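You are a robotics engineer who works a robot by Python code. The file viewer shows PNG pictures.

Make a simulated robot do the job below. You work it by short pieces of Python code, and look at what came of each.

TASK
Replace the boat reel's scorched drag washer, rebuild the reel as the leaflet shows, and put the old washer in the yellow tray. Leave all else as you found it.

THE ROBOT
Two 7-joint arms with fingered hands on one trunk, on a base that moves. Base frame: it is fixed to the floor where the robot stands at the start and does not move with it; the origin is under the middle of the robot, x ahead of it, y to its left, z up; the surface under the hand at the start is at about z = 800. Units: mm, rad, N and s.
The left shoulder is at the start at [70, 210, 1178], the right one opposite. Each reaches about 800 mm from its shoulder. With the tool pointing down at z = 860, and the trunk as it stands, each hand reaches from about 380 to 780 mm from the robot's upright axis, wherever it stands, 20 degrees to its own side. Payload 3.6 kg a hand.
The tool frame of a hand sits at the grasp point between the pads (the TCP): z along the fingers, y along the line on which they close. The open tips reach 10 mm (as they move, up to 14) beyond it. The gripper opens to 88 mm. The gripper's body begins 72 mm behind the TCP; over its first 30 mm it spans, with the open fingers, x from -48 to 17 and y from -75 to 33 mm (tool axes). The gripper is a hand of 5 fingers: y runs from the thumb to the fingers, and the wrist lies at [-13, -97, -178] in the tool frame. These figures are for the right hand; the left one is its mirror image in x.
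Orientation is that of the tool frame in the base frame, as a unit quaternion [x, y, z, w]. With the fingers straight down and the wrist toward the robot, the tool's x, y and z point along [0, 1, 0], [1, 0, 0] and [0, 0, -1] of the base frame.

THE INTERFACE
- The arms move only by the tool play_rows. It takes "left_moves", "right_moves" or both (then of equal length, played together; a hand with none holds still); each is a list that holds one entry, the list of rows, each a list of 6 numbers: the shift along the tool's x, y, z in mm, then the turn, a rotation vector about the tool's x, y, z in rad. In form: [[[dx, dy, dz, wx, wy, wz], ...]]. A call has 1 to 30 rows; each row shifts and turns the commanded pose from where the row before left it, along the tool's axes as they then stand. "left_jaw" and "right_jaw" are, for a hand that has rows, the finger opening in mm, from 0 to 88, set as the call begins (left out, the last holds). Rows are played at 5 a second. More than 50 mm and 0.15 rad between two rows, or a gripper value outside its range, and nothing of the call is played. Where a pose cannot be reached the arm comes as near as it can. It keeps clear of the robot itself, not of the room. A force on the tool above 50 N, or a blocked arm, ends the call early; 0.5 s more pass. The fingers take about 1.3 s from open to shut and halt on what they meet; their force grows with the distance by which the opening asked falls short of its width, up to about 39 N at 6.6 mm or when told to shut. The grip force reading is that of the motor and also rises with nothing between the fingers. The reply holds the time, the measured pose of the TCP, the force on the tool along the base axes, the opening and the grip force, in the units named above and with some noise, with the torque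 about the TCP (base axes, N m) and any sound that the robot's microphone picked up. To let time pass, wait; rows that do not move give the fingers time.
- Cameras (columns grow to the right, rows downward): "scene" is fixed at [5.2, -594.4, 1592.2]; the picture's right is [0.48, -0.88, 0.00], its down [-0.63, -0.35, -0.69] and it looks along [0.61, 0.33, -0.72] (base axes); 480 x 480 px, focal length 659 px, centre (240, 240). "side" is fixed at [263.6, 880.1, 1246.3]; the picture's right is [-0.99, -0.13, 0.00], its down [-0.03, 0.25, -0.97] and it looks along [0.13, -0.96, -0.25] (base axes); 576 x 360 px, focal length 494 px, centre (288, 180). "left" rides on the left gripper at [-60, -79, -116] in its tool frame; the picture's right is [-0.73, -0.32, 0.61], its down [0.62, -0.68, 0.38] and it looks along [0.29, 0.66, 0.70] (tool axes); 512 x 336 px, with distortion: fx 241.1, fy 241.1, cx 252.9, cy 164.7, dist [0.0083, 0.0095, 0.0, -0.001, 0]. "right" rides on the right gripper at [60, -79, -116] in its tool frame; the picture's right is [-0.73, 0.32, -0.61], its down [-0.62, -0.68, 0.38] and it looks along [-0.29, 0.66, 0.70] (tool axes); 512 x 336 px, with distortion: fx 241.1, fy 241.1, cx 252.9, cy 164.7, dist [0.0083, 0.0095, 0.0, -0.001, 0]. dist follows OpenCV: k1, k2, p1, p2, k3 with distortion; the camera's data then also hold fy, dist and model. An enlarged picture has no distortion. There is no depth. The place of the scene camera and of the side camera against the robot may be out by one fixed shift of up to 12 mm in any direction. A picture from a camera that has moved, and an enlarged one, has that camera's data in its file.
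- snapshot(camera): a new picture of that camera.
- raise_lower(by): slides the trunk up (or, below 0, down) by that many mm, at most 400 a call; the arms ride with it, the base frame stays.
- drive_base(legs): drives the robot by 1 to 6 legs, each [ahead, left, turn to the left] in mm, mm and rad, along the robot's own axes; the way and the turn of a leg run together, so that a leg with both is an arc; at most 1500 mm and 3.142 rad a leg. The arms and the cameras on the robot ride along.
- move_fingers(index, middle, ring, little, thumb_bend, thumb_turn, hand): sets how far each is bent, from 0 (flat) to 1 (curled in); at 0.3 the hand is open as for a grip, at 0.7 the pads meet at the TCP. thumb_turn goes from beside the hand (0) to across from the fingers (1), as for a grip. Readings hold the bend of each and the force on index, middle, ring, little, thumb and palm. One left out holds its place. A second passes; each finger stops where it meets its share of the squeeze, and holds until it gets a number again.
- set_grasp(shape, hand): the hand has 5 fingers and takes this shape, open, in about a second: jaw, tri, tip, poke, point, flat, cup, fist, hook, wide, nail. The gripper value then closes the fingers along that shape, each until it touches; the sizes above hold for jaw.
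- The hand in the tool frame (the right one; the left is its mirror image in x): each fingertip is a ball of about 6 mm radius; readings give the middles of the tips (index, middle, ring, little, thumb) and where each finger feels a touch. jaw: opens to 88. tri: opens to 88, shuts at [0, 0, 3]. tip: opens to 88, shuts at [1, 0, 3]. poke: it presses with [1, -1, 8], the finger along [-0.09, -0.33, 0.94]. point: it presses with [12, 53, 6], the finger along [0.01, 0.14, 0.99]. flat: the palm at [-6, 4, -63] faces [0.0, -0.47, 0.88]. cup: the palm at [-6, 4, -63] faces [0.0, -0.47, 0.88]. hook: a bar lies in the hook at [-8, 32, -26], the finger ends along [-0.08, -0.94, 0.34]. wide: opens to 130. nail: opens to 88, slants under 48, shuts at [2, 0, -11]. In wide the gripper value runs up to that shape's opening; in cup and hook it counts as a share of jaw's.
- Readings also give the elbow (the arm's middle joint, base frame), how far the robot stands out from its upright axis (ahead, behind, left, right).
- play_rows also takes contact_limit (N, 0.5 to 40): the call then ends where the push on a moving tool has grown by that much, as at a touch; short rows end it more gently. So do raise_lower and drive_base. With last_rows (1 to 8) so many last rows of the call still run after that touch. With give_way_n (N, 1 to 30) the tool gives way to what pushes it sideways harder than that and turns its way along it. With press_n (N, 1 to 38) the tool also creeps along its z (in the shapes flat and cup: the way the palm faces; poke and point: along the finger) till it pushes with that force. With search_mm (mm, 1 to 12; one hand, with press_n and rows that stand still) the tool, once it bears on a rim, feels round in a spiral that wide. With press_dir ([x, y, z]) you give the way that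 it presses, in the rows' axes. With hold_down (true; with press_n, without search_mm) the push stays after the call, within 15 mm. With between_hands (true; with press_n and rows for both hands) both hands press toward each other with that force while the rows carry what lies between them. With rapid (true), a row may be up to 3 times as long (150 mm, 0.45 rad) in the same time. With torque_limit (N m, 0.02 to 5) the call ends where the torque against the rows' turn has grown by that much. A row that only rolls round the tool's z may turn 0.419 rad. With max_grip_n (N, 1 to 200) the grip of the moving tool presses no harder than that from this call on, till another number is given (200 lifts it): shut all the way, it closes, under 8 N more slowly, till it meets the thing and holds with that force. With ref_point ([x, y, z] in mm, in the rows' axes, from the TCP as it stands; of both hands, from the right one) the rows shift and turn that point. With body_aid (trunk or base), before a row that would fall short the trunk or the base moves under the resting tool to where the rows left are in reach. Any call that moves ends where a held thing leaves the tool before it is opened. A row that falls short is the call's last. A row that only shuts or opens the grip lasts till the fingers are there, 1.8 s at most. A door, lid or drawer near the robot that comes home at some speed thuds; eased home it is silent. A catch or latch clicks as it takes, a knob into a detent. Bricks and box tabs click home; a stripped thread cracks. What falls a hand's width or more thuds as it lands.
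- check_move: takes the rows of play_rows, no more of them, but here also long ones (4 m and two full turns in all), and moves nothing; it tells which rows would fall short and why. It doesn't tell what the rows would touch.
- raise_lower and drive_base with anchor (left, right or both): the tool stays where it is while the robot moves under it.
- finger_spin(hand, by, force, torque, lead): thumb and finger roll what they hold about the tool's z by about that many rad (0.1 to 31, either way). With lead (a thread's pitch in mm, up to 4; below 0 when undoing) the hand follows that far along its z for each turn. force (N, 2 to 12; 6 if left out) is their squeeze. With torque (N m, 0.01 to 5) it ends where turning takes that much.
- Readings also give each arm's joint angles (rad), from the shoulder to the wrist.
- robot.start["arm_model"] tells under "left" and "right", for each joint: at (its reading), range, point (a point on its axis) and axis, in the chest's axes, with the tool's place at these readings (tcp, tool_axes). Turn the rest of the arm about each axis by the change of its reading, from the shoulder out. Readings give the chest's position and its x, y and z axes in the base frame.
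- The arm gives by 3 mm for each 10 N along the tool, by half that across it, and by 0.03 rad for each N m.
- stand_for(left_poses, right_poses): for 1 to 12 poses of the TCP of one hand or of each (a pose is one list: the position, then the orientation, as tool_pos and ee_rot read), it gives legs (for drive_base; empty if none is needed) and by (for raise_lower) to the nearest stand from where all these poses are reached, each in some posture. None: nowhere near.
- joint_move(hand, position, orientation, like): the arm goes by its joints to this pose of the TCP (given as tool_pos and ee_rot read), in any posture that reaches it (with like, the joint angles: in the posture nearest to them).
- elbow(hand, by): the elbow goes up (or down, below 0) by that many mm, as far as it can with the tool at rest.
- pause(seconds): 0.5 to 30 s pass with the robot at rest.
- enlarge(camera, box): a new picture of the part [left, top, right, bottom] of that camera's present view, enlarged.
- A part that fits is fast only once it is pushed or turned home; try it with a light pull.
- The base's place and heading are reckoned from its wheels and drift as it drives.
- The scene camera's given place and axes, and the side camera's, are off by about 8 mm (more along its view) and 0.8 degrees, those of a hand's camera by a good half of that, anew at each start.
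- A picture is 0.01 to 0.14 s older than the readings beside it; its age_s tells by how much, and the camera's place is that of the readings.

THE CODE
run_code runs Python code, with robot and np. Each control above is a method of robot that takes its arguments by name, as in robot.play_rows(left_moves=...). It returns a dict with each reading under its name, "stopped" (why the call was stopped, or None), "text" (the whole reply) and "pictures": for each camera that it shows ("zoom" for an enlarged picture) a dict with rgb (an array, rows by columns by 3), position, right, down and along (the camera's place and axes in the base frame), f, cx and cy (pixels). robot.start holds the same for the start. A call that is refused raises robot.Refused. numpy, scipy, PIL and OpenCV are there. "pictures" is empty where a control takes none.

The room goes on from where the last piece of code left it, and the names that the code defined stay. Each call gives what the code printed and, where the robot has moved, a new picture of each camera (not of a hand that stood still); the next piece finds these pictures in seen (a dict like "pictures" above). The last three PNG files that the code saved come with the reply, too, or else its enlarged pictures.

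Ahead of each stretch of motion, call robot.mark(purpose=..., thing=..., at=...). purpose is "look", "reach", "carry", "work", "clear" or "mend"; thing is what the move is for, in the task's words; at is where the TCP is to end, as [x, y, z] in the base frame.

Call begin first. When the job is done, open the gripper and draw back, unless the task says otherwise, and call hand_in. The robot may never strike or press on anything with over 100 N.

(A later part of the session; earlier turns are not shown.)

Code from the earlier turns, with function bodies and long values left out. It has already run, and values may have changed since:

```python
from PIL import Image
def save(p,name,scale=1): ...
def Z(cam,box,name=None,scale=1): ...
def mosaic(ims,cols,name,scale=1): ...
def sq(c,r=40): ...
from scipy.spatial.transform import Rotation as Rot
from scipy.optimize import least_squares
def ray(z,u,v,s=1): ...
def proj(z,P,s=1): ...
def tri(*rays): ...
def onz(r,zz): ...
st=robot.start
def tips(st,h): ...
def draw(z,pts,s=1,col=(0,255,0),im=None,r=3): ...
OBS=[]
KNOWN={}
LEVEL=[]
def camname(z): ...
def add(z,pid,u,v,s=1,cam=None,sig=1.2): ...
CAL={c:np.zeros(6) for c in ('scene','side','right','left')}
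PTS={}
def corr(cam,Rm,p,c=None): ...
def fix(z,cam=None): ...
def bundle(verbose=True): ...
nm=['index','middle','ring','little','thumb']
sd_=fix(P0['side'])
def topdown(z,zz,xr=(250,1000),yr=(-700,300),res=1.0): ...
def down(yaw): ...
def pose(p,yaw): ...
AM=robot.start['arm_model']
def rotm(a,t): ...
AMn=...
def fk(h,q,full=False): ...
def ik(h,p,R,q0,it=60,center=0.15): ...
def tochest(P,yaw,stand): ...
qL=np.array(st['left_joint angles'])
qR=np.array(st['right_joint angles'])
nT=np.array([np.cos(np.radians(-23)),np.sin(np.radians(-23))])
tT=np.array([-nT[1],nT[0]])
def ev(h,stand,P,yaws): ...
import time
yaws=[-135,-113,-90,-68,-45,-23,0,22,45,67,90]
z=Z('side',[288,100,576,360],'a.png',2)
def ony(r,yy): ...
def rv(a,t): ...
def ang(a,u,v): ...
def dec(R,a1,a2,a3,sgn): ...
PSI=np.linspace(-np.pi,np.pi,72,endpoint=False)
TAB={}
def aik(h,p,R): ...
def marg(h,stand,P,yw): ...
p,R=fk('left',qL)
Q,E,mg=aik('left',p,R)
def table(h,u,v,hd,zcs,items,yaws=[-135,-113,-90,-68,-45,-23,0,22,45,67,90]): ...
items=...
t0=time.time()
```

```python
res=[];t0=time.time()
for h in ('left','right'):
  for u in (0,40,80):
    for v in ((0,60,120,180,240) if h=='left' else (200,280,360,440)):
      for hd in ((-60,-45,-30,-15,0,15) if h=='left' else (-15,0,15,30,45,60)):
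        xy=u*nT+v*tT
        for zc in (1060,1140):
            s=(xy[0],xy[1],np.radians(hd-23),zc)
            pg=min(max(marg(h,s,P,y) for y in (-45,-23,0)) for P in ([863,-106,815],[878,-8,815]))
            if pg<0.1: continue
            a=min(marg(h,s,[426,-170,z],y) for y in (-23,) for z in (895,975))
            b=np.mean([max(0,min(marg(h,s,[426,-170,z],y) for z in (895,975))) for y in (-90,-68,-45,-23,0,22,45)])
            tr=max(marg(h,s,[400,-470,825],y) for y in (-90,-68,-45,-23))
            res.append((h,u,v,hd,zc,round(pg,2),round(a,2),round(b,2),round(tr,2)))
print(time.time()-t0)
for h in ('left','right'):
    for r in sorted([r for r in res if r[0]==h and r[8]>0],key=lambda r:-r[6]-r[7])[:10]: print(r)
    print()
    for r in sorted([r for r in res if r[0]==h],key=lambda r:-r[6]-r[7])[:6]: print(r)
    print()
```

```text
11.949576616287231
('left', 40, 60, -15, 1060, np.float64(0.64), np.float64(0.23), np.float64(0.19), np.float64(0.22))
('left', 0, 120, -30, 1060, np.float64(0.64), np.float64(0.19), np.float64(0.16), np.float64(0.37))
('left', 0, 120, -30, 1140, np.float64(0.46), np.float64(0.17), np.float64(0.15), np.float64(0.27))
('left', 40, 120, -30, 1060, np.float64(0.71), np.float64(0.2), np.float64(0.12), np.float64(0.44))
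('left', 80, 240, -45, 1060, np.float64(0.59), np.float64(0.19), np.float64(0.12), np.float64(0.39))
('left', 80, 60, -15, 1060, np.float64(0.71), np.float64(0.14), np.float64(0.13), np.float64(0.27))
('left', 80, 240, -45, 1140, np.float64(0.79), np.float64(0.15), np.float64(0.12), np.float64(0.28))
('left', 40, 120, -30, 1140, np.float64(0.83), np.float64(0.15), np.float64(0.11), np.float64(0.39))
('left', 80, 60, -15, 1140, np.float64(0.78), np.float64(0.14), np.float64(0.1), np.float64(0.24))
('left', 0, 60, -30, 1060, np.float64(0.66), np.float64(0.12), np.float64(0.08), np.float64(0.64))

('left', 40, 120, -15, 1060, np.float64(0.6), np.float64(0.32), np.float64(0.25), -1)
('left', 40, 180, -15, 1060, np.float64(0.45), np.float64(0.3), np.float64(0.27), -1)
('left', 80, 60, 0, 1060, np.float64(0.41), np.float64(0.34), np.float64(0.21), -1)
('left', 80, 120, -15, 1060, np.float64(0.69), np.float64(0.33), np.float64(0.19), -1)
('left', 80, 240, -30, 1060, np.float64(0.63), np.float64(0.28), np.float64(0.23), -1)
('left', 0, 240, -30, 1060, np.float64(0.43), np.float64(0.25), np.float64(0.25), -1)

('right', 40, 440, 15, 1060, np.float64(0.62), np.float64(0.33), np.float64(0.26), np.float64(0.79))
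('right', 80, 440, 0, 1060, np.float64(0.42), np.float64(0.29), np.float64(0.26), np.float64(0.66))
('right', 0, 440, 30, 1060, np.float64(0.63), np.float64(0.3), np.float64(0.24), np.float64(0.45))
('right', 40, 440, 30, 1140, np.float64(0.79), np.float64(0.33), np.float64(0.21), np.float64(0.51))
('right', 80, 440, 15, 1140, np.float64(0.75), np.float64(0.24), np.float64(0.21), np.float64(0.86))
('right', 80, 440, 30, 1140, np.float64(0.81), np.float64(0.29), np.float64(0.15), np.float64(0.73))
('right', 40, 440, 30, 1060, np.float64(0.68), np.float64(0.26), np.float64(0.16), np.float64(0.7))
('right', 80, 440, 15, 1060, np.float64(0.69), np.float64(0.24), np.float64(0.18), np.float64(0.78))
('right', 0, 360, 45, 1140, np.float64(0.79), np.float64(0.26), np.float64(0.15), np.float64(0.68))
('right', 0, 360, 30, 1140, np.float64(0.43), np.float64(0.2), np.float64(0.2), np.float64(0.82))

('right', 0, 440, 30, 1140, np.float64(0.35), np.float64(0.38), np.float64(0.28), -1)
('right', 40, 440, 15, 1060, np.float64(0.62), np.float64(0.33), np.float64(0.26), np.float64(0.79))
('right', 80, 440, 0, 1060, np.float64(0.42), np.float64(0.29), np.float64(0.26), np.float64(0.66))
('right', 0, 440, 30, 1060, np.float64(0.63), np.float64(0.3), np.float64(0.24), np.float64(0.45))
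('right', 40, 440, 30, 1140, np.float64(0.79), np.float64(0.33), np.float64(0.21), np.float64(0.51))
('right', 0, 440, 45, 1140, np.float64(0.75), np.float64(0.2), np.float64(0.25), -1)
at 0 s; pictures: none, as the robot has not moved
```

```python
items=[('cap',[426,-170,975]),('wash',[426,-170,895]),('nutL',[448,-132,918]),('peg0',[863,-106,815]),('peg4',[878,-8,815]),('park',[600,-20,807]),('tray',[395,-480,825])]
table('left',35,75,-18,[1020,1060],items)
table('left',30,70,-20,[1040],items)
xy=35*nT+75*tT
for P,y in (([426,-170,950],-23),([426,-170,895],-23),([600,-20,807],-23),([863,-106,815],-23)):
    Q,E,mg=aik('left',*tochest(P,np.radians(y),(xy[0],xy[1],np.radians(-41),1040)));k=(E[:,1]>120)&(Q[:,4]>0)
    print(P);print(np.c_[Q,E,mg][k][::2])
```

```text
left 35 75 -18 [61.52 55.36] yaws [-135, -113, -90, -68, -45, -23, 0, 22, 45, 67, 90]
    cap 1020 0.39 0.49 0.36 0.29 0.29 0.26 0.20 0.13   -    -    - 
    cap 1060 0.48 0.44 0.31 0.24 0.23 0.30 0.24 0.16 0.03   -    - 
   wash 1020 0.54 0.40 0.27 0.20 0.19 0.26 0.22 0.18 0.07   -    - 
   wash 1060 0.54 0.39 0.25 0.18 0.18 0.24 0.22 0.19 0.10 0.02   - 
   nutL 1020 0.47 0.37 0.24 0.15 0.13 0.18 0.22 0.14 0.07   -    - 
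   nutL 1060 0.50 0.35 0.21 0.12 0.10 0.15 0.20 0.15 0.09 0.00   - 
   peg0 1020   -    -    -    -  0.57 0.59 0.45   -    -    -    - 
   peg0 1060   -    -    -    -  0.51 0.65 0.48   -    -    -    - 
   peg4 1020   -    -    -    -  0.61 0.59 0.46 0.41   -    -    - 
   peg4 1060   -    -    -    -  0.67 0.66 0.51 0.42   -    -    - 
   park 1020 0.29 0.45 0.53 0.38 0.27 0.23 0.24 0.10   -    -    - 
   park 1060 0.34 0.53 0.55 0.41 0.30 0.26 0.24 0.12 0.01   -    - 
   tray 1020   -    -  0.20   -    -    -    -    -    -    -    - 
   tray 1060   -    -    -    -    -    -    -    -    -    -    - 
left 30 70 -20 [54.97 52.71] yaws [-135, -113, -90, -68, -45, -23, 0, 22, 45, 67, 90]
    cap 1040 0.42 0.44 0.31 0.24 0.23 0.28 0.20 0.14 0.01   -    - 
   wash 1040 0.52 0.37 0.24 0.16 0.15 0.22 0.21 0.16 0.07   -    - 
   nutL 1040 0.45 0.34 0.20 0.11 0.09 0.13 0.17 0.13 0.07   -    - 
   peg0 1040   -    -    -    -  0.56 0.62 0.46 0.33   -    -    - 
   peg4 1040   -    -    -    -  0.63 0.63 0.49 0.42   -    -    - 
   park 1040 0.29 0.48 0.54 0.39 0.28 0.24 0.26 0.12 0.02   -    - 
   tray 1040   -    -  0.28 0.25   -    -    -    -    -    -    - 
[426, -170, 950]
[[  2.38   0.43  -2.05   2.22   1.5   -1.34   2.01 276.21 316.26 200.6    0.08]
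 [  2.52   0.35  -2.19   2.22   1.57  -1.18   2.02 252.58 294.9  231.51   0.24]
 [  2.64   0.25  -2.31   2.22   1.65  -1.02   2.01 227.63 268.34 256.83   0.26]
 [  2.75   0.15  -2.41   2.22   1.73  -0.86   1.99 202.1  237.39 275.82   0.15]
 [  2.85   0.03  -2.51   2.22   1.84  -0.7    1.94 176.79 202.99 287.88   0.06]]
[426, -170, 895]
[[  2.22   0.41  -2.07   2.26   1.32  -1.36   2.14 307.59 311.65 164.49   0.05]
 [  2.36   0.33  -2.21   2.26   1.38  -1.2    2.18 289.34 289.09 198.8    0.21]
 [  2.48   0.23  -2.32   2.26   1.43  -1.04   2.21 268.66 261.5  227.62   0.24]
 [  2.59   0.12  -2.42   2.26   1.49  -0.88   2.23 246.2  229.71 250.08   0.14]
 [  2.68   0.    -2.51   2.26   1.55  -0.72   2.24 222.63 194.69 265.48   0.06]]
[600, -20, 807]
[[ -1.06   1.92   0.78   2.27   0.82  -1.14   1.58 186.3  492.32  43.76   0.1 ]
 [ -0.83   2.05   0.49   2.27   0.82  -1.03   1.7  197.42 477.59  84.83   0.24]
 [ -0.72   2.19   0.31   2.27   0.81  -0.91   1.84 209.47 455.89 122.41   0.24]
 [ -0.66   2.34   0.18   2.27   0.78  -0.79   1.99 222.07 427.89 155.35   0.22]
 [ -0.63   2.5    0.08   2.27   0.72  -0.68   2.16 234.86 394.44 182.65   0.07]
 [  1.36   1.31  -1.55   2.27   0.78  -1.32   1.4  172.1  500.43 -21.67   0.1 ]
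 [  1.9    1.27  -2.15   2.27   0.81  -1.2    1.52 181.2  496.92  22.29   0.21]
 [  2.22   1.16  -2.53   2.27   0.82  -1.09   1.64 191.72 485.86  64.66   0.04]]
[863, -106, 815]
[[   1.47   -0.06    1.55    0.76    1.94    0.92    2.65  373.59  221.23  -28.39    0.34]
 [   1.41   -0.06    1.38    0.76    2.08    0.98    2.69  371.85  222.78  -42.84    0.31]
 [   1.35   -0.04    1.21    0.76    2.22    1.04    2.73  369.4   226.71  -56.73    0.27]
 [   1.29   -0.01    1.05    0.76    2.35    1.09    2.78  366.31  232.91  -69.63    0.22]
 [   1.24    0.02    0.89    0.76    2.49    1.13    2.83  362.68  241.19  -81.15    0.17]
 [   1.19    0.07    0.73    0.76    2.63    1.17    2.9   358.62  251.29  -90.94    0.11]
 [   1.16    0.12    0.57    0.76    2.76    1.2     2.96  354.25  262.91  -98.71    0.04]
 [   1.8     0.1     2.53    0.76    0.89    0.55    2.74  367.81  259.6    46.11    0.04]
 [   1.76    0.05    2.37    0.76    1.1     0.6     2.68  370.61  248.36   37.16    0.2 ]
 [   1.71    0.01    2.21    0.76    1.3     0.66    2.64  372.74  238.73   26.33    0.36]
 [   1.66   -0.02    2.04    0.76    1.47    0.73    2.62  374.14  231.     13.98    0.38]
 [   1.6    -0.05    1.88    0.76    1.64    0.8     2.62  374.75  225.41    0.46    0.36]
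 [   1.54   -0.06    1.71    0.76    1.79    0.86    2.63  374.57  222.12  -13.81    0.34]
 [   1.09    0.3     0.09    0.76    0.04   -1.23    0.03  340.64  303.18 -107.82    0.18]
 [   1.09    0.36   -0.07    0.76    0.17   -1.23    0.1   336.39  317.05 -105.82    0.19]
 [   1.1     0.42   -0.24    0.76    0.31   -1.21    0.16  332.51  330.45 -101.35    0.2 ]
 [   1.13    0.48   -0.41    0.76    0.45   -1.19    0.23  329.12  342.95  -94.53    0.23]
 [   1.16    0.54   -0.59    0.76    0.59   -1.15    0.29  326.31  354.19  -85.57    0.26]
 [   1.21    0.59   -0.78    0.76    0.72   -1.11    0.35  324.18  363.82  -74.75    0.3 ]
 [   1.27    0.63   -0.97    0.76    0.86   -1.07    0.4   322.78  371.55  -62.39    0.35]
 [   1.34    0.66   -1.18    0.76    1.     -1.01    0.45  322.17  377.14  -48.87    0.4 ]
 [   1.41    0.67   -1.39    0.76    1.14   -0.95    0.49  322.35  380.43  -34.61    0.46]
 [   1.49    0.68   -1.6     0.76    1.28   -0.89    0.52  323.33  381.32  -20.03    0.52]
 [   1.57    0.67   -1.81    0.76    1.43   -0.83    0.54  325.07  379.77   -5.57    0.59]
 [   1.65    0.65   -2.02    0.76    1.59   -0.76    0.54  327.52  375.84    8.32    0.54]
 [   1.72    0.61   -2.23    0.76    1.76   -0.69    0.53  330.61  369.64   21.22    0.34]
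 [   1.77    0.57   -2.42    0.76    1.94   -0.63    0.5   334.24  361.36   32.74    0.15]]
at 0 s; pictures: none, as the robot has not moved
```

```python
th=-0.735;d=np.array([57.,50.]);al=rotm([0,0,1],-th/2)[:2,:2]@d/np.sinc(th/2/np.pi);print(al)
robot.mark(purpose='reach',thing='handle nut of the boat reel',at=[426,-170,945])
r=robot.drive_base(legs=[[float(al[0]),float(al[1]),th]]);print(r['text'])
```

```text
[36.04 68.68]
time_s: 2.3
left_tool_pos: [458.9, -354.9, 1123.1]
left_ee_rot: [0.919, 0.395, 0.001, -0.001]
left_contact_force: [-0.3, 0.8, -0.6]
left_moment: [-0.01, -0.01, 0.0]
left_opening: 87.6
left_grip_force: 0.1
left_shape: jaw
left_bend: [0.3, 0.3, 0.3, 0.3, 0.3, 0.97]
left_finger forces: [0.1, 0.1, 0.1, 0.0, 0.1, 0.1]
left_fingertips: [[-5.3, 49.1, 2.3], [8.5, 50.1, 3.2], [23.7, 49.7, 0.2], [36.1, 47.4, -15.5], [-0.4, -49.6, 1.4]]
left_joint angles: [1.932, 0.286, -1.648, 1.555, 1.297, -1.415, 1.3]
left_elbow: [498.9, -2.7, 1284.7]
right_tool_pos: [111.6, -535.1, 1027.5]
right_ee_rot: [0.919, 0.394, 0.001, -0.001]
right_contact_force: [-0.7, -0.5, -0.6]
right_moment: [0.01, -0.04, 0.03]
right_opening: 87.4
right_grip_force: 0.2
right_shape: jaw
right_bend: [0.3, 0.3, 0.3, 0.3, 0.3, 0.97]
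right_finger forces: [0.1, 0.1, 0.0, 0.0, 0.1, 0.1]
right_fingertips: [[4.9, 48.9, 1.8], [-9.4, 49.5, 2.8], [-23.8, 50.1, 0.0], [-35.9, 48.2, -15.6], [-0.5, -50.4, 1.2]]
right_joint angles: [-0.185, 2.573, -0.41, 2.176, 1.51, -0.037, 0.946]
right_elbow: [-104.3, -331.7, 1419.8]
trunk travel left (down, up): [-714.0, 226.0]
robot x, y, heading: [53.9, 44.2, -0.759]
stands out: [633.0, 267.0, 329.0, 463.0]
chest position: [56.6, 43.0, 1178.1]
chest axes: [[0.7254, -0.6883, -0.0029], [0.6883, 0.7254, 0.0012], [0.0013, -0.0029, 1.0]]
at 2 s; pictures: scene, right, left, side
```

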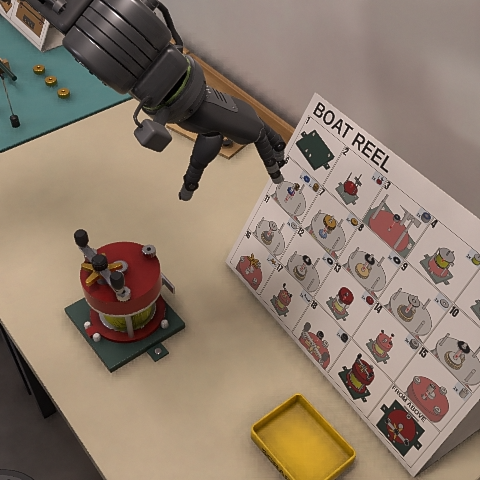

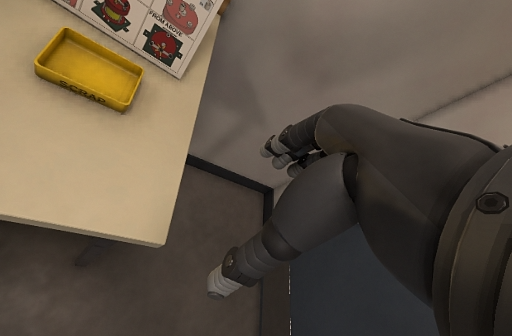

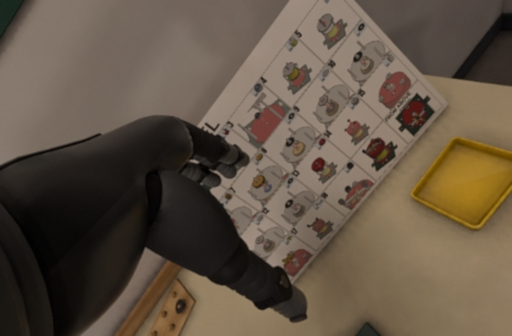

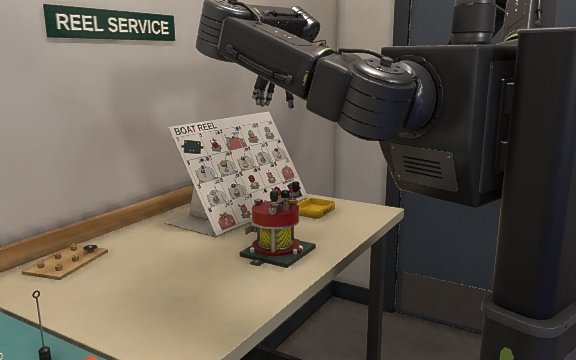

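```python
LAST=r
EPOCH=1
def Z(cam,box,name=None,scale=1):
    r=robot.enlarge(camera=cam,box=[int(round(b)) for b in box]); z=r['pictures']['zoom'];z['cam']=cam;z['t']=EPOCH
    if name: save(z,name,scale)
    return z
def snap(cam):
    r=robot.snapshot(camera=cam);z=r['pictures'][cam];z['cam']=cam;z['t']=EPOCH;return z
DIM={'scene':(480,480),'side':(576,360),'left':(512,336),'right':(512,336)}
def ZP(cam,P,half,name=None,scale=1):
    """enlarge round a 3D point; half = half height in mm"""
    z=fix(snap(cam));u,v=proj(z,P);d=(np.array(P)-z['position'])@z['along'];W,H=DIM[cam]
    hv=half*z['f']/d;hu=hv*W/H
    hv=min(hv,H/2);hu=min(hu,W/2)
    u=np.clip(u,hu,W-hu);v=np.clip(v,hv,H-hv)
    return Z(cam,[u-hu,v-hv,u+hu,v+hv],name,scale)
TL1=tips(r,'left')
E=[ZP('scene',TL1[4],25),ZP('scene',TL1[0],25),ZP('side',TL1.mean(0),40),ZP('left',PTS['lfg'],40),ZP('left',PTS['lfbl'],40),ZP('left',PTS['peg0'],60),ZP('right',PTS['lfg'],40),ZP('left',PTS['bFR'],30)]
mosaic([draw(fix(e),np.vstack([TL1,[PTS[k] for k in ('lfg','lfbr','lfbl','peg0','peg1','peg2','bFR','brdA')]])) for e in E],3,'a.png')
```

```text
at 2 s; pictures: a.png
```

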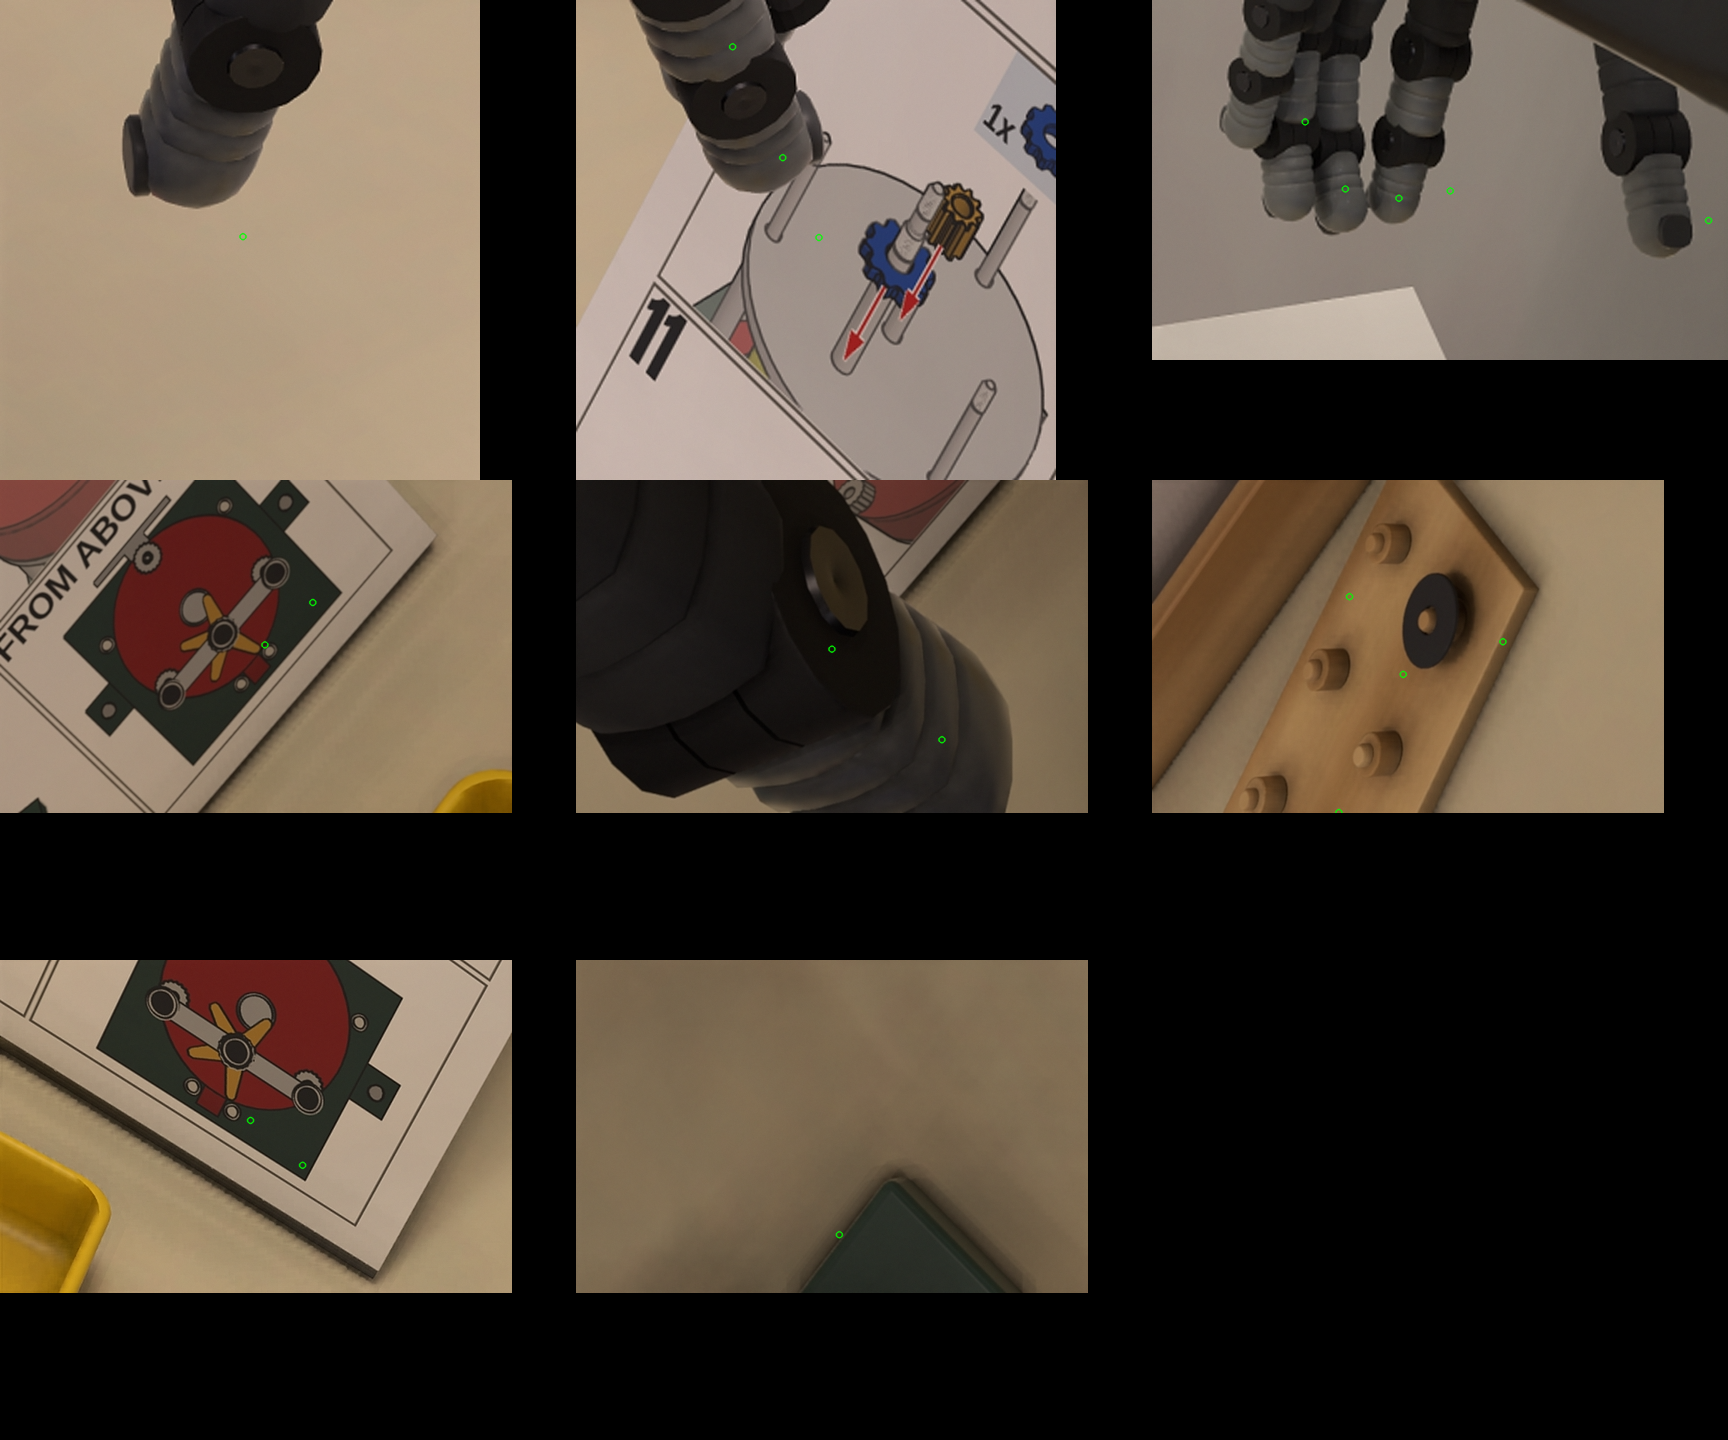

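```python
DR=np.zeros(3)
def Tm(dr=None):
    dr=DR if dr is None else dr
    return rotm([0,0,1],dr[2]),np.array([dr[0],dr[1],0])
def isold(cam,t): return cam in('scene','side') or t==0
def corr(cam,Rm,p,t=1):
    c=CAL[cam];R2,p2=Rm@Rot.from_rotvec(c[3:]).as_matrix(),p+Rm@c[:3]
    if isold(cam,t):
        A,b=Tm();return A@R2,A@p2+b
    return R2,p2
def fix(z,cam=None):
    if z.get('fixed'): return z
    cam=cam or camname(z)
    Rm,p=corr(cam,np.stack([z['right'],z['down'],z['along']],1).astype(float),np.array(z['position'],float),z.get('t',0))
    y=dict(z); y.update(position=p,right=Rm[:,0],down=Rm[:,1],along=Rm[:,2],cam=cam,fixed=True); return y
def bundle(verbose=True):
    global DR
    cams=list(CAL); ids=sorted({o['pid'] for o in OBS})
    init=[]
    for i in ids:
        if i in PTS: init.append(PTS[i]); continue
        if i in KNOWN: init.append(KNOWN[i][0]); continue
        rs=[]
        for o in OBS:
            if o['pid']==i:
                Rm,p=corr(o['cam'],o['R'],o['p'],o['t']); d=Rm@np.r_[o['xy'],1]; rs.append((p,d/np.linalg.norm(d)))
        init.append(tri(*rs)[0] if len(rs)>1 else onz(rs[0],815))
    x0=np.r_[np.concatenate([CAL[c] for c in cams]),DR,np.concatenate(init)]
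    ix={i:k for k,i in enumerate(ids)}
    OR=np.array([o['R'] for o in OBS]);Op=np.array([o['p'] for o in OBS]);Oxy=np.array([o['xy'] for o in OBS]);Os=np.array([o['sig'] for o in OBS])
    Oc=np.array([cams.index(o['cam']) for o in OBS]);Oi=np.array([ix[o['pid']] for o in OBS]);hand=Oc>=2
    old=np.array([isold(o['cam'],o['t']) for o in OBS])
    kn=[i for i in KNOWN if i in ix];Kp=np.array([KNOWN[i][0] for i in kn]);Ks=np.array([np.ones(3)*KNOWN[i][1] for i in kn]);Ko=np.array([i[:2] in('r0','l0') for i in kn]);Ki=[ix[i] for i in kn]
    def res(x,raw=False):
        c=x[:24].reshape(4,6);P=x[27:].reshape(-1,3);A,b=Tm(x[24:27])
        dR=Rot.from_rotvec(c[:,3:]).as_matrix()
        Rm=OR@dR[Oc];p=Op+np.einsum('nij,nj->ni',OR,c[Oc,:3])
        Rm[old]=A@Rm[old];p[old]=p[old]@A.T+b
        q=np.einsum('nji,nj->ni',Rm,P[Oi]-p)
        e=(q[:,:2]/q[:,2:]-Oxy)*q[:,2:]
        if raw: return e
        sg=np.sqrt((Os*q[:,2])**2+np.where(hand,0.3**2+(0.0012*q[:,2])**2,0.15**2))
        out=[(e/sg[:,None]).ravel()]
        out+= [(c[:2]/[9,9,12,.012,.012,.012]).ravel(),(c[2:]/[4,4,5,.007,.007,.007]).ravel()]
        K=Kp.copy();K[Ko]=K[Ko]@A.T+b
        out.append(((P[Ki]-K)/Ks).ravel())
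        for g in LEVEL:
            zz=np.array([P[ix[i],2] for i in g if i in ix]); out.append((zz-zz.mean())/0.2)
        return np.concatenate(out)
    s=least_squares(res,x0,x_scale=np.r_[np.tile([1,1,1,.002,.002,.002],4),1,1,.002,np.ones(len(x0)-27)],loss='soft_l1',f_scale=2)
    for k,c in enumerate(cams): CAL[c]=s.x[k*6:k*6+6]
    DR=s.x[24:27]
    cov=np.linalg.pinv(s.jac.T@s.jac); sd=np.sqrt(np.diag(cov))
    for i in ids: PTS[i]=s.x[27+3*ix[i]:30+3*ix[i]]
    e=res(s.x,True)
    if verbose:
        print('drift',DR[:2],np.degrees(DR[2]))
        for k,c in enumerate(cams): print(c,CAL[c][:3],np.degrees(CAL[c][3:]),'sd',sd[k*6:k*6+3],np.degrees(sd[k*6+3:k*6+6]))
        for i in ids:
            if verbose is True or any(i.startswith(v) for v in verbose):
                print(i,PTS[i],'sd',sd[27+3*ix[i]:30+3*ix[i]],' '.join('%s%.1f'%(o['cam'][:2],np.linalg.norm(e[k])) for k,o in enumerate(OBS) if o['pid']==i))
for k in range(5): KNOWN['l1'+nm[k]]=(TL1[k],1.0)
add(E[0],'l1thumb',196,150,sig=5);add(E[1],'l1index',762-576,138,sig=5)
add(E[2],'l1thumb',1659-1152,228,sig=3);add(E[2],'l1index',1395-1152,198,sig=3);add(E[2],'l1middle',1340-1152,206,sig=3);add(E[2],'l1ring',1289-1152,195,sig=3);add(E[2],'l1little',1249-1152,123,sig=3)
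add(E[3],'lfg',341,593-480);add(E[3],'lfbr',392,550-480)
add(E[5],'peg0',1424-1152,622-480,sig=2);add(E[5],'peg1',1372-1152,545-480,sig=2);add(E[5],'peg2',1361-1152,756-480,sig=2);add(E[5],'peg3',1311-1152,672-480,sig=2);add(E[5],'brdA',1526-1152,589-480,sig=3)
add(E[6],'lfg',305,1180-960);add(E[6],'lfbr',355,1225-960);add(E[7],'bFR',891-576,1183-960,sig=4)
F=[Z('scene',[105,235,165,295]),Z('side',[245,185,309,225])]
bundle()
mosaic(F,2,'a.png',1.6)
```

```text
drift [-2.7  -3.31] -1.122005048947173
scene [ 8.57 -5.24 10.76] [-0.68  0.34 -0.43] sd [2.42 1.44 2.02] [0.09 0.16 0.11]
side [-8.86  3.89 15.34] [ 0.34 -0.32  0.2 ] sd [2.36 2.12 2.76] [0.09 0.12 0.11]
right [ 0.27  1.45 -6.21] [-0.01 -0.13  0.35] sd [0.94 0.78 0.76] [0.14 0.17 0.11]
left [-1.73 -1.43  2.55] [ 0.57 -0.18 -0.13] sd [0.81 0.88 0.74] [0.17 0.13 0.13]
bFL [ 520.83 -155.52  811.96] sd [1.11 1.19 1.07] le0.7 si0.2
bFR [ 467.8  -274.4   811.89] sd [0.93 0.8  1.08] sc0.4 ri0.5 le0.6
bNL [ 407.49 -105.16  812.  ] sd [1.2  1.   1.07] sc0.3 si0.2
bNR [ 354.94 -224.17  811.83] sd [0.95 0.88 1.06] sc0.2 si0.3
brdA [ 828.36 -150.2   808.41] sd [1.58 1.69 1.16] sc0.3 le1.3 si0.6 le0.5
brdB [855.56   1.89 808.47] sd [1.81 1.97 1.16] sc0.3 le1.9 si0.1
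brdC [949.84 -14.27 808.48] sd [2.01 2.2  1.17] sc0.2 le0.6 si0.2
cap [ 420.36 -182.21  951.06] sd [0.9  0.79 0.72] sc0.0 si0.0
knobL [ 439.18 -139.98  960.27] sd [0.99 0.86 0.69] sc0.0 si0.1
knobR [ 401.97 -223.76  960.34] sd [0.81 0.74 0.69] sc0.0 si0.1
l0index [ 614.8   -32.96 1120.98] sd [1.41 1.21 0.76] sc0.2 le0.4
l0little [ 613.34    8.6  1139.06] sd [1.36 1.32 0.65] si0.2
l0middle [ 615.59  -18.53 1119.85] sd [1.44 1.24 0.78] sc0.7 le0.5
l0ring [ 616.05   -4.05 1123.12] sd [1.47 1.26 0.76] sc0.2 le0.6
l0thumb [ 514.61  -25.39 1120.64] sd [1.32 1.19 0.73] si0.5 le1.9
l1index [ 491.22 -393.   1120.8 ] sd [0.62 0.71 0.58] sc0.4 si0.5
l1little [ 518.13 -361.42 1139.34] sd [0.67 0.99 0.65] si0.3
l1middle [ 501.61 -383.09 1119.64] sd [0.69 0.99 0.63] si0.3
l1ring [ 511.36 -371.89 1122.95] sd [0.67 0.99 0.63] si0.0
l1thumb [ 422.73 -321.06 1121.45] sd [0.63 0.72 0.57] sc0.0 si0.2
lf1 [ 716.73 -337.64 1039.34] sd [0.91 1.05 0.61] sc0.0 si0.0 ri0.2
lfbl [ 601.45 -275.65  812.6 ] sd [0.97 1.07 0.96] ri0.2 si0.1
lfbr [ 412.78 -628.42  812.67] sd [0.94 1.16 0.97] sc0.0 si0.1 le0.6 ri0.5
lfg [ 420.86 -616.37  814.85] sd [0.93 1.13 0.98] sc0.1 si0.0 ri0.2 le0.6 ri0.3
lftop [ 734.47 -336.85 1065.67] sd [0.93 1.08 0.64] sc0.1 si0.2
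nutF [ 486.85 -211.68  920.14] sd [0.85 0.89 0.73] sc2.0 si0.1 ri0.2
nutR [ 408.53 -223.67  920.28] sd [0.89 0.84 0.76] sc0.3 si0.7
peg0 [ 857.97 -127.14  822.43] sd [1.62 1.78 1.11] sc0.2 le0.3 si0.5 le0.8
peg1 [ 902.96 -135.3   822.43] sd [1.74 1.9  1.11] sc0.1 le1.0 si0.5 le0.2
peg2 [866.58 -78.16 822.4 ] sd [1.69 1.86 1.11] sc0.2 le1.7 si0.1 le0.3
peg3 [911.49 -86.44 822.4 ] sd [1.8  1.98 1.11] sc0.1 le1.2 si0.2 le0.3
peg4 [874.96 -29.27 822.34] sd [1.78 1.97 1.11] sc0.3 le1.4 si0.4
peg5 [920.38 -37.12 822.39] sd [1.88 2.08 1.11] sc0.1 le1.2 si0.3
pinFR [ 450.19 -251.75  822.75] sd [0.94 0.82 1.06] sc0.1 ri0.2
pinNL [ 396.21 -157.16  822.73] sd [1.08 0.92 1.03] sc0.1 si0.1
pinNR [ 385.79 -180.13  822.79] sd [1.03 0.89 1.03] sc0.1 si0.1
r0index [ 479.22 -390.48 1025.14] sd [0.82 1.05 0.67] si0.2 ri0.1
r0middle [ 479.87 -404.65 1024.09] sd [1.1  1.07 0.86] ri0.2
r0ring [ 480.35 -418.92 1027.01] sd [1.11 1.09 0.86] ri0.4
r0thumb [ 379.95 -393.78 1025.81] sd [0.72 0.86 0.69] sc0.3 si1.2 ri1.6
scrL [ 476.01 -121.59  807.17] sd [1.13 1.29 1.23] le0.2 si0.1
scrR [ 412.4  -263.42  807.2 ] sd [0.84 0.85 1.26] sc0.2 ri0.2
at 2 s; pictures: a.png
```

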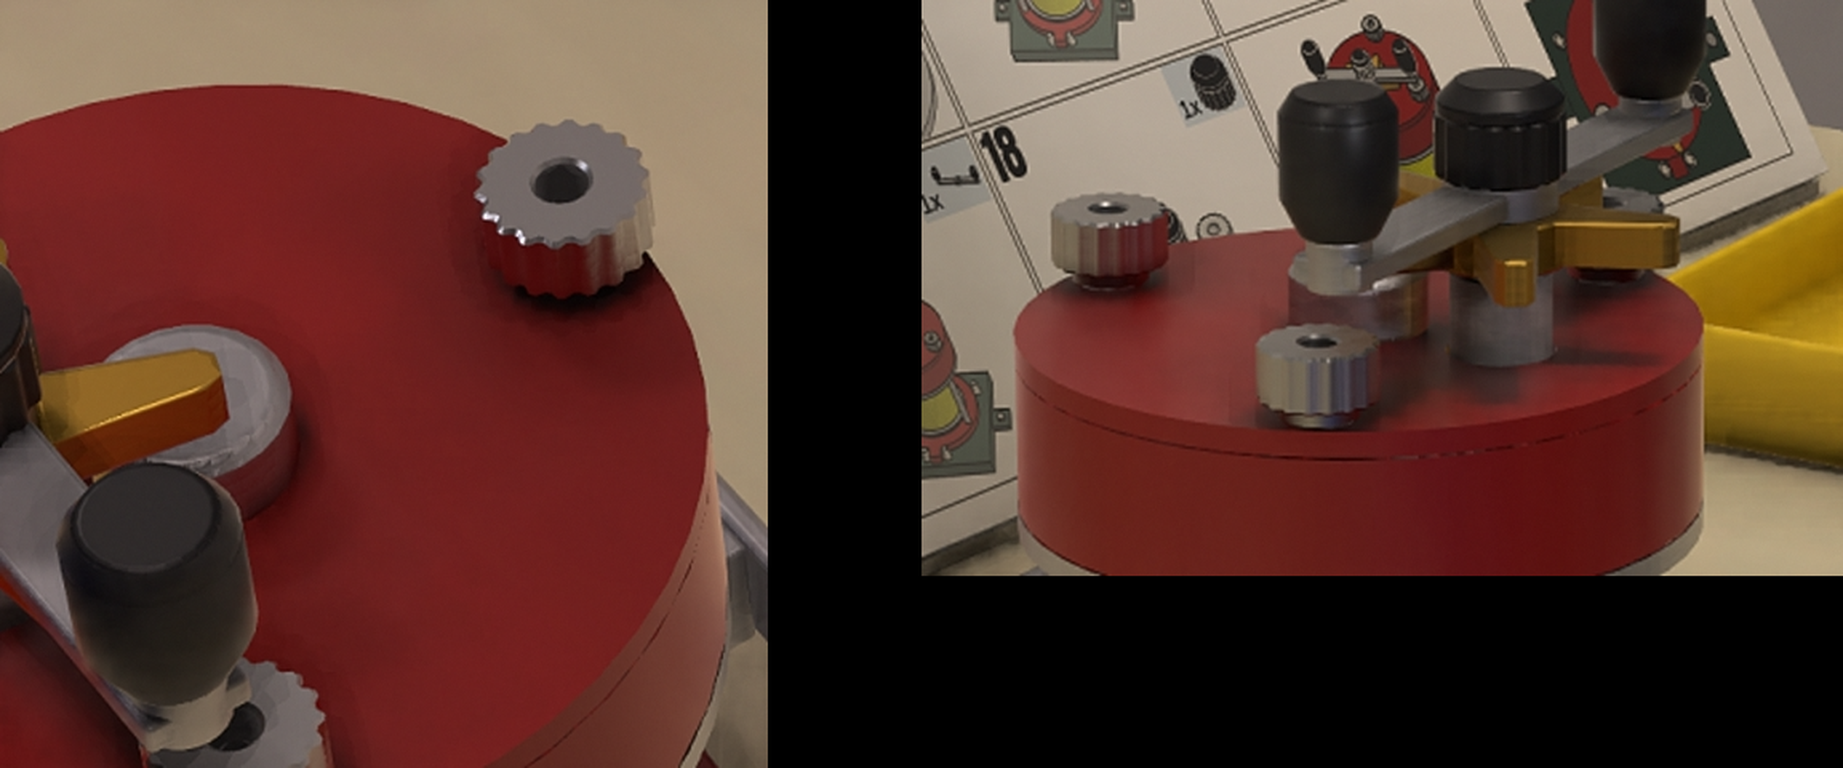

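```python
OBS[:]=[o for o in OBS if not (o['pid'] in('nutF','nutR') and o['cam']=='scene')]
add(F[0],'nutF',562,180,1.6);add(F[1],'nutF',1107-921.6,207,1.6);add(F[0],'nutR',237,725,1.6,sig=2);add(F[1],'nutL',1317-921.6,343,1.6)
LEVEL[6]=['nutR','nutF','nutL']
H='left'
def keep(r):
    global LAST
    LAST=r;return r
def cur(r=None):
    r=r or LAST;return np.array(r[H+'_tool_pos'],float),Rot.from_quat(r[H+'_ee_rot'])
def yawof(R): y=R.as_matrix()[:,1];return np.degrees(np.arctan2(y[1],y[0]))
def D(y): return down(np.radians(y))
def show(r):
    p,R=cur(r);zt=R.as_matrix()[:,2]
    print('t',r['time_s'],'stop:',r['stopped'],'| p',p,'yaw %.1f'%yawof(R),'tilt',np.degrees(zt[:2]),'F',r[H+'_contact_force'],'M',r[H+'_moment'],'open',r[H+'_opening'],'grip',r[H+'_grip_force'],'ff',r[H+'_finger forces'])
    print('   tips',r[H+'_fingertips'],'q',r[H+'_joint angles'],'chest z',r['chest position'][2])
    known=('time_s','left_','right_','trunk travel','robot x','stands out','chest ')
    for l in r['text'].split('\n'):
        if not l.startswith(known) or 'touch' in l or 'mean' in l: print('   *',l)
def rows_from(poses,start=None):
    p,R=start or cur();out=[]
    for p2,R2 in poses:
        out.append(np.r_[R.inv().apply(np.array(p2)-p),(R.inv()*R2).as_rotvec()].tolist());p,R=np.array(p2,float),R2
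    return out
def plan(wps,v=40,vend=6,acc=10,rad=25,start=None,w=0.12):
    """poses along a rounded path; v, vend in mm per row"""
    p0,R0=start or cur();P=[p0];Rs=[R0]
    for wp in wps:
        p,R=wp if isinstance(wp,tuple) else (wp,None)
        R=Rs[-1] if R is None else (D(R) if np.isscalar(R) else R)
        P.append(np.array(p,float));Rs.append(R)
    X=np.array([np.r_[p,(R0.inv()*R).as_rotvec()*v/w] for p,R in zip(P,Rs)])
    pts=[X[0]]
    for i in range(1,len(X)-1):
        a,b=X[i-1]-X[i],X[i+1]-X[i];la,lb=np.linalg.norm(a),np.linalg.norm(b);rr=min(rad,la/2,lb/2)
        A,Bq=X[i]+a/la*rr,X[i]+b/lb*rr
        for t in np.linspace(0,1,9): pts.append((1-t)**2*A+2*t*(1-t)*X[i]+t*t*Bq)
    pts.append(X[-1]);pts=np.array(pts)
    dd=np.diff(pts,axis=0);s=np.r_[0,np.cumsum(np.maximum(np.linalg.norm(dd[:,:3],axis=1),np.linalg.norm(dd[:,3:],axis=1))+1e-9)];L=s[-1]
    ss=np.linspace(0,L,400);vv=np.minimum(v,np.minimum(np.sqrt((acc*0.7)**2+2*acc*ss),np.sqrt(vend**2+2*acc*0.6*(L-ss))))
    tt=np.r_[0,np.cumsum(np.diff(ss)/vv[1:])];n=max(1,int(np.ceil(tt[-1])))
    sk=np.interp(np.linspace(0,tt[-1],n+1)[1:],tt,ss)
    Y=np.stack([np.interp(sk,s,pts[:,j]) for j in range(6)],1)
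    return [(y[:3],R0*Rot.from_rotvec(y[3:]*w/v)) for y in Y]
def play(rows,jaw=None,**kw):
    a={H+'_moves':[rows]}
    if jaw is not None: a[H+'_jaw']=float(jaw)
    r=keep(robot.play_rows(**a,**kw));show(r);return r
def go(wps,jaw=None,v=40,vend=6,acc=10,rad=25,**kw):
    rows=rows_from(plan(wps,v,vend,acc,rad));assert len(rows)<=30,len(rows)
    return play(rows,jaw,**kw)
def chk(wps,**k):
    rows=rows_from(plan(wps,**k));print(len(rows),robot.check_move(**{H+'_moves':[rows]})['text'])
bundle(['cap','nut','knob'])
keep(robot.raise_lower(by=-128));show(LAST)
keep(robot.set_grasp(shape='tip',hand='left'));show(LAST)
c=PTS['cap']
chk([([c[0],c[1]-30,1005],-28),([c[0],c[1],990],-24)])
```

```text
drift [-2.68 -3.3 ] -1.1215245133789185
scene [ 8.61 -5.2  10.72] [-0.68  0.34 -0.43] sd [2.41 1.44 2.02] [0.09 0.16 0.11]
side [-8.85  4.02 15.3 ] [ 0.35 -0.32  0.21] sd [2.36 2.11 2.76] [0.09 0.12 0.11]
right [ 0.28  1.42 -6.24] [-0.01 -0.13  0.35] sd [0.94 0.77 0.74] [0.14 0.17 0.11]
left [-1.73 -1.43  2.53] [ 0.57 -0.18 -0.13] sd [0.81 0.88 0.74] [0.17 0.13 0.13]
cap [ 420.39 -182.19  951.04] sd [0.9  0.79 0.72] sc0.0 si0.0
knobL [ 439.2  -139.95  960.25] sd [0.99 0.85 0.69] sc0.0 si0.0
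knobR [ 401.99 -223.74  960.32] sd [0.81 0.74 0.69] sc0.0 si0.1
nutF [ 486.99 -211.51  920.01] sd [0.83 0.79 0.7 ] si0.1 ri0.1 sc0.1 si0.2
nutL [ 443.23 -143.3   920.09] sd [1.02 1.55 0.75] si0.0
nutR [ 408.66 -223.85  920.17] sd [0.85 0.79 0.74] si0.8 sc0.1
t 4.5 stop: None | p [ 458.9 -353.4  996.2] yaw -43.5 tilt [-0.05  0.11] F [-0.3, -0.2, -0.4] M [0.0, 0.06, -0.01] open 87.6 grip 0.0 ff [0.0, 0.0, 0.0, 0.1, 0.0, 0.0]
   tips [[-5.3, 49.1, 2.3], [8.5, 50.1, 3.2], [23.7, 49.7, 0.2], [36.1, 47.4, -15.5], [-0.4, -49.6, 1.4]] q [1.934, 0.286, -1.649, 1.552, 1.299, -1.414, 1.3] chest z 1051.1
t 5.4 stop: None | p [ 457.8 -353.5  995.2] yaw -43.5 tilt [-0.05  0.11] F [-0.1, 0.0, -0.7] M [0.01, -0.03, -0.01] open 86.1 grip 0.1 ff [0.0, 0.0, 0.0, 0.1, 0.0, 0.1]
   tips [[0.3, 48.7, 1.1], [7.0, -3.1, -37.8], [20.5, -5.3, -45.1], [31.0, -8.7, -47.5], [-0.4, -49.6, 1.4]] q [1.934, 0.286, -1.649, 1.552, 1.297, -1.414, 1.3] chest z 1051.1
9 every row is in reach
left fingertips at the last pose, as now bent (base frame): [[465.0, -201.0, 988.0], [421.0, -173.0, 1028.0], [424.0, -159.0, 1035.0], [426.0, -150.0, 1037.0], [375.0, -161.0, 989.0]]
at 5 s; pictures: scene, right, left, side
```

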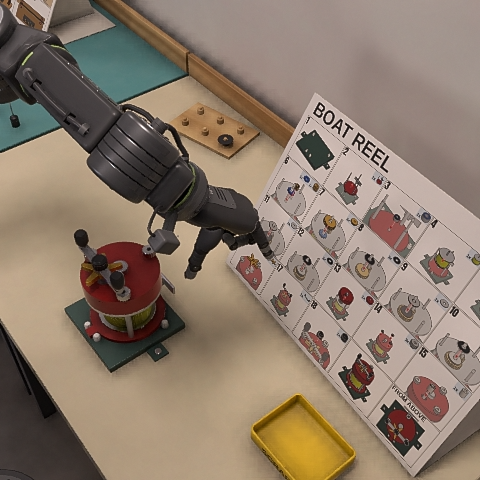

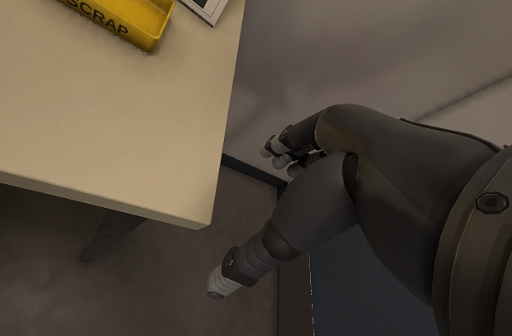

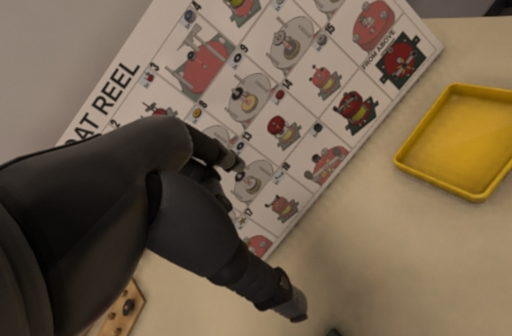

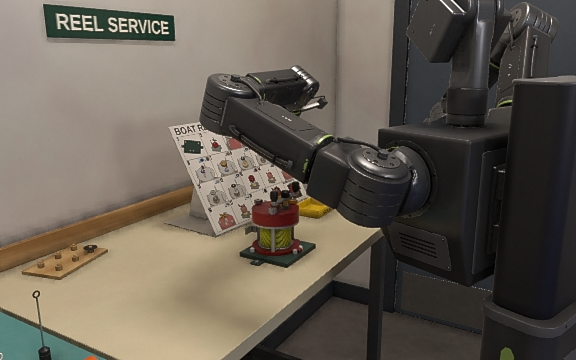

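```python
c=PTS['cap'].copy();YAW=-24
robot.mark(purpose='reach',thing='handle nut',at=[c[0],c[1],946])
r=go([([c[0],c[1],995],YAW),([c[0],c[1],968],YAW)],jaw=36)
def look(P,half=35,pts=None,name='a.png',cams=('scene','side','left'),scale=1.5):
    zs=[ZP(cm,P,half) for cm in cams]
    T=tips(LAST,H)[[0,4]]
    ims=[]
    for z in zs:
        im=draw(fix(z),T,scale)
        if pts is not None: draw(fix(z),np.array(pts,float),scale,(255,0,255),im)
        ims.append(im)
    hh=ims[0].shape[0]
    if len(ims)==3:
        w=max(ims[1].shape[1],ims[2].shape[1]);M=np.zeros((max(hh,ims[1].shape[0]+ims[2].shape[0]),ims[0].shape[1]+w,3),np.uint8)
        M[:hh,:ims[0].shape[1]]=ims[0];x=ims[0].shape[1];M[:ims[1].shape[0],x:x+ims[1].shape[1]]=ims[1];y=ims[1].shape[0];M[y:y+ims[2].shape[0],x:x+ims[2].shape[1]]=ims[2]
        Image.fromarray(M).save(name)
    else: mosaic(ims,len(ims),name)
    return zs
V=look(c+[0,0,5],40,[PTS[k] for k in ('cap','knobL','knobR','nutF','nutL','nutR')])
```

```text
t 8.7 stop: None | p [ 420.7 -183.7  967.2] yaw -24.1 tilt [-0.16  0.03] F [0.1, 0.0, -0.1] M [-0.04, 0.0, -0.06] open 35.7 grip 0.1 ff [0.0, 0.0, 0.0, 0.0, 0.0, 0.1]
   tips [[-1.1, 24.5, 3.9], [7.0, -3.5, -39.8], [21.4, -5.4, -46.2], [29.9, -7.5, -51.7], [0.1, -23.6, 2.3]] q [2.532, 0.426, -2.175, 2.255, 1.574, -1.223, 2.002] chest z 1050.8
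   * left joints allow a turn about the tool's z of: [2.793, -1.222]
at 9 s; pictures: scene, left, side, a.png
```

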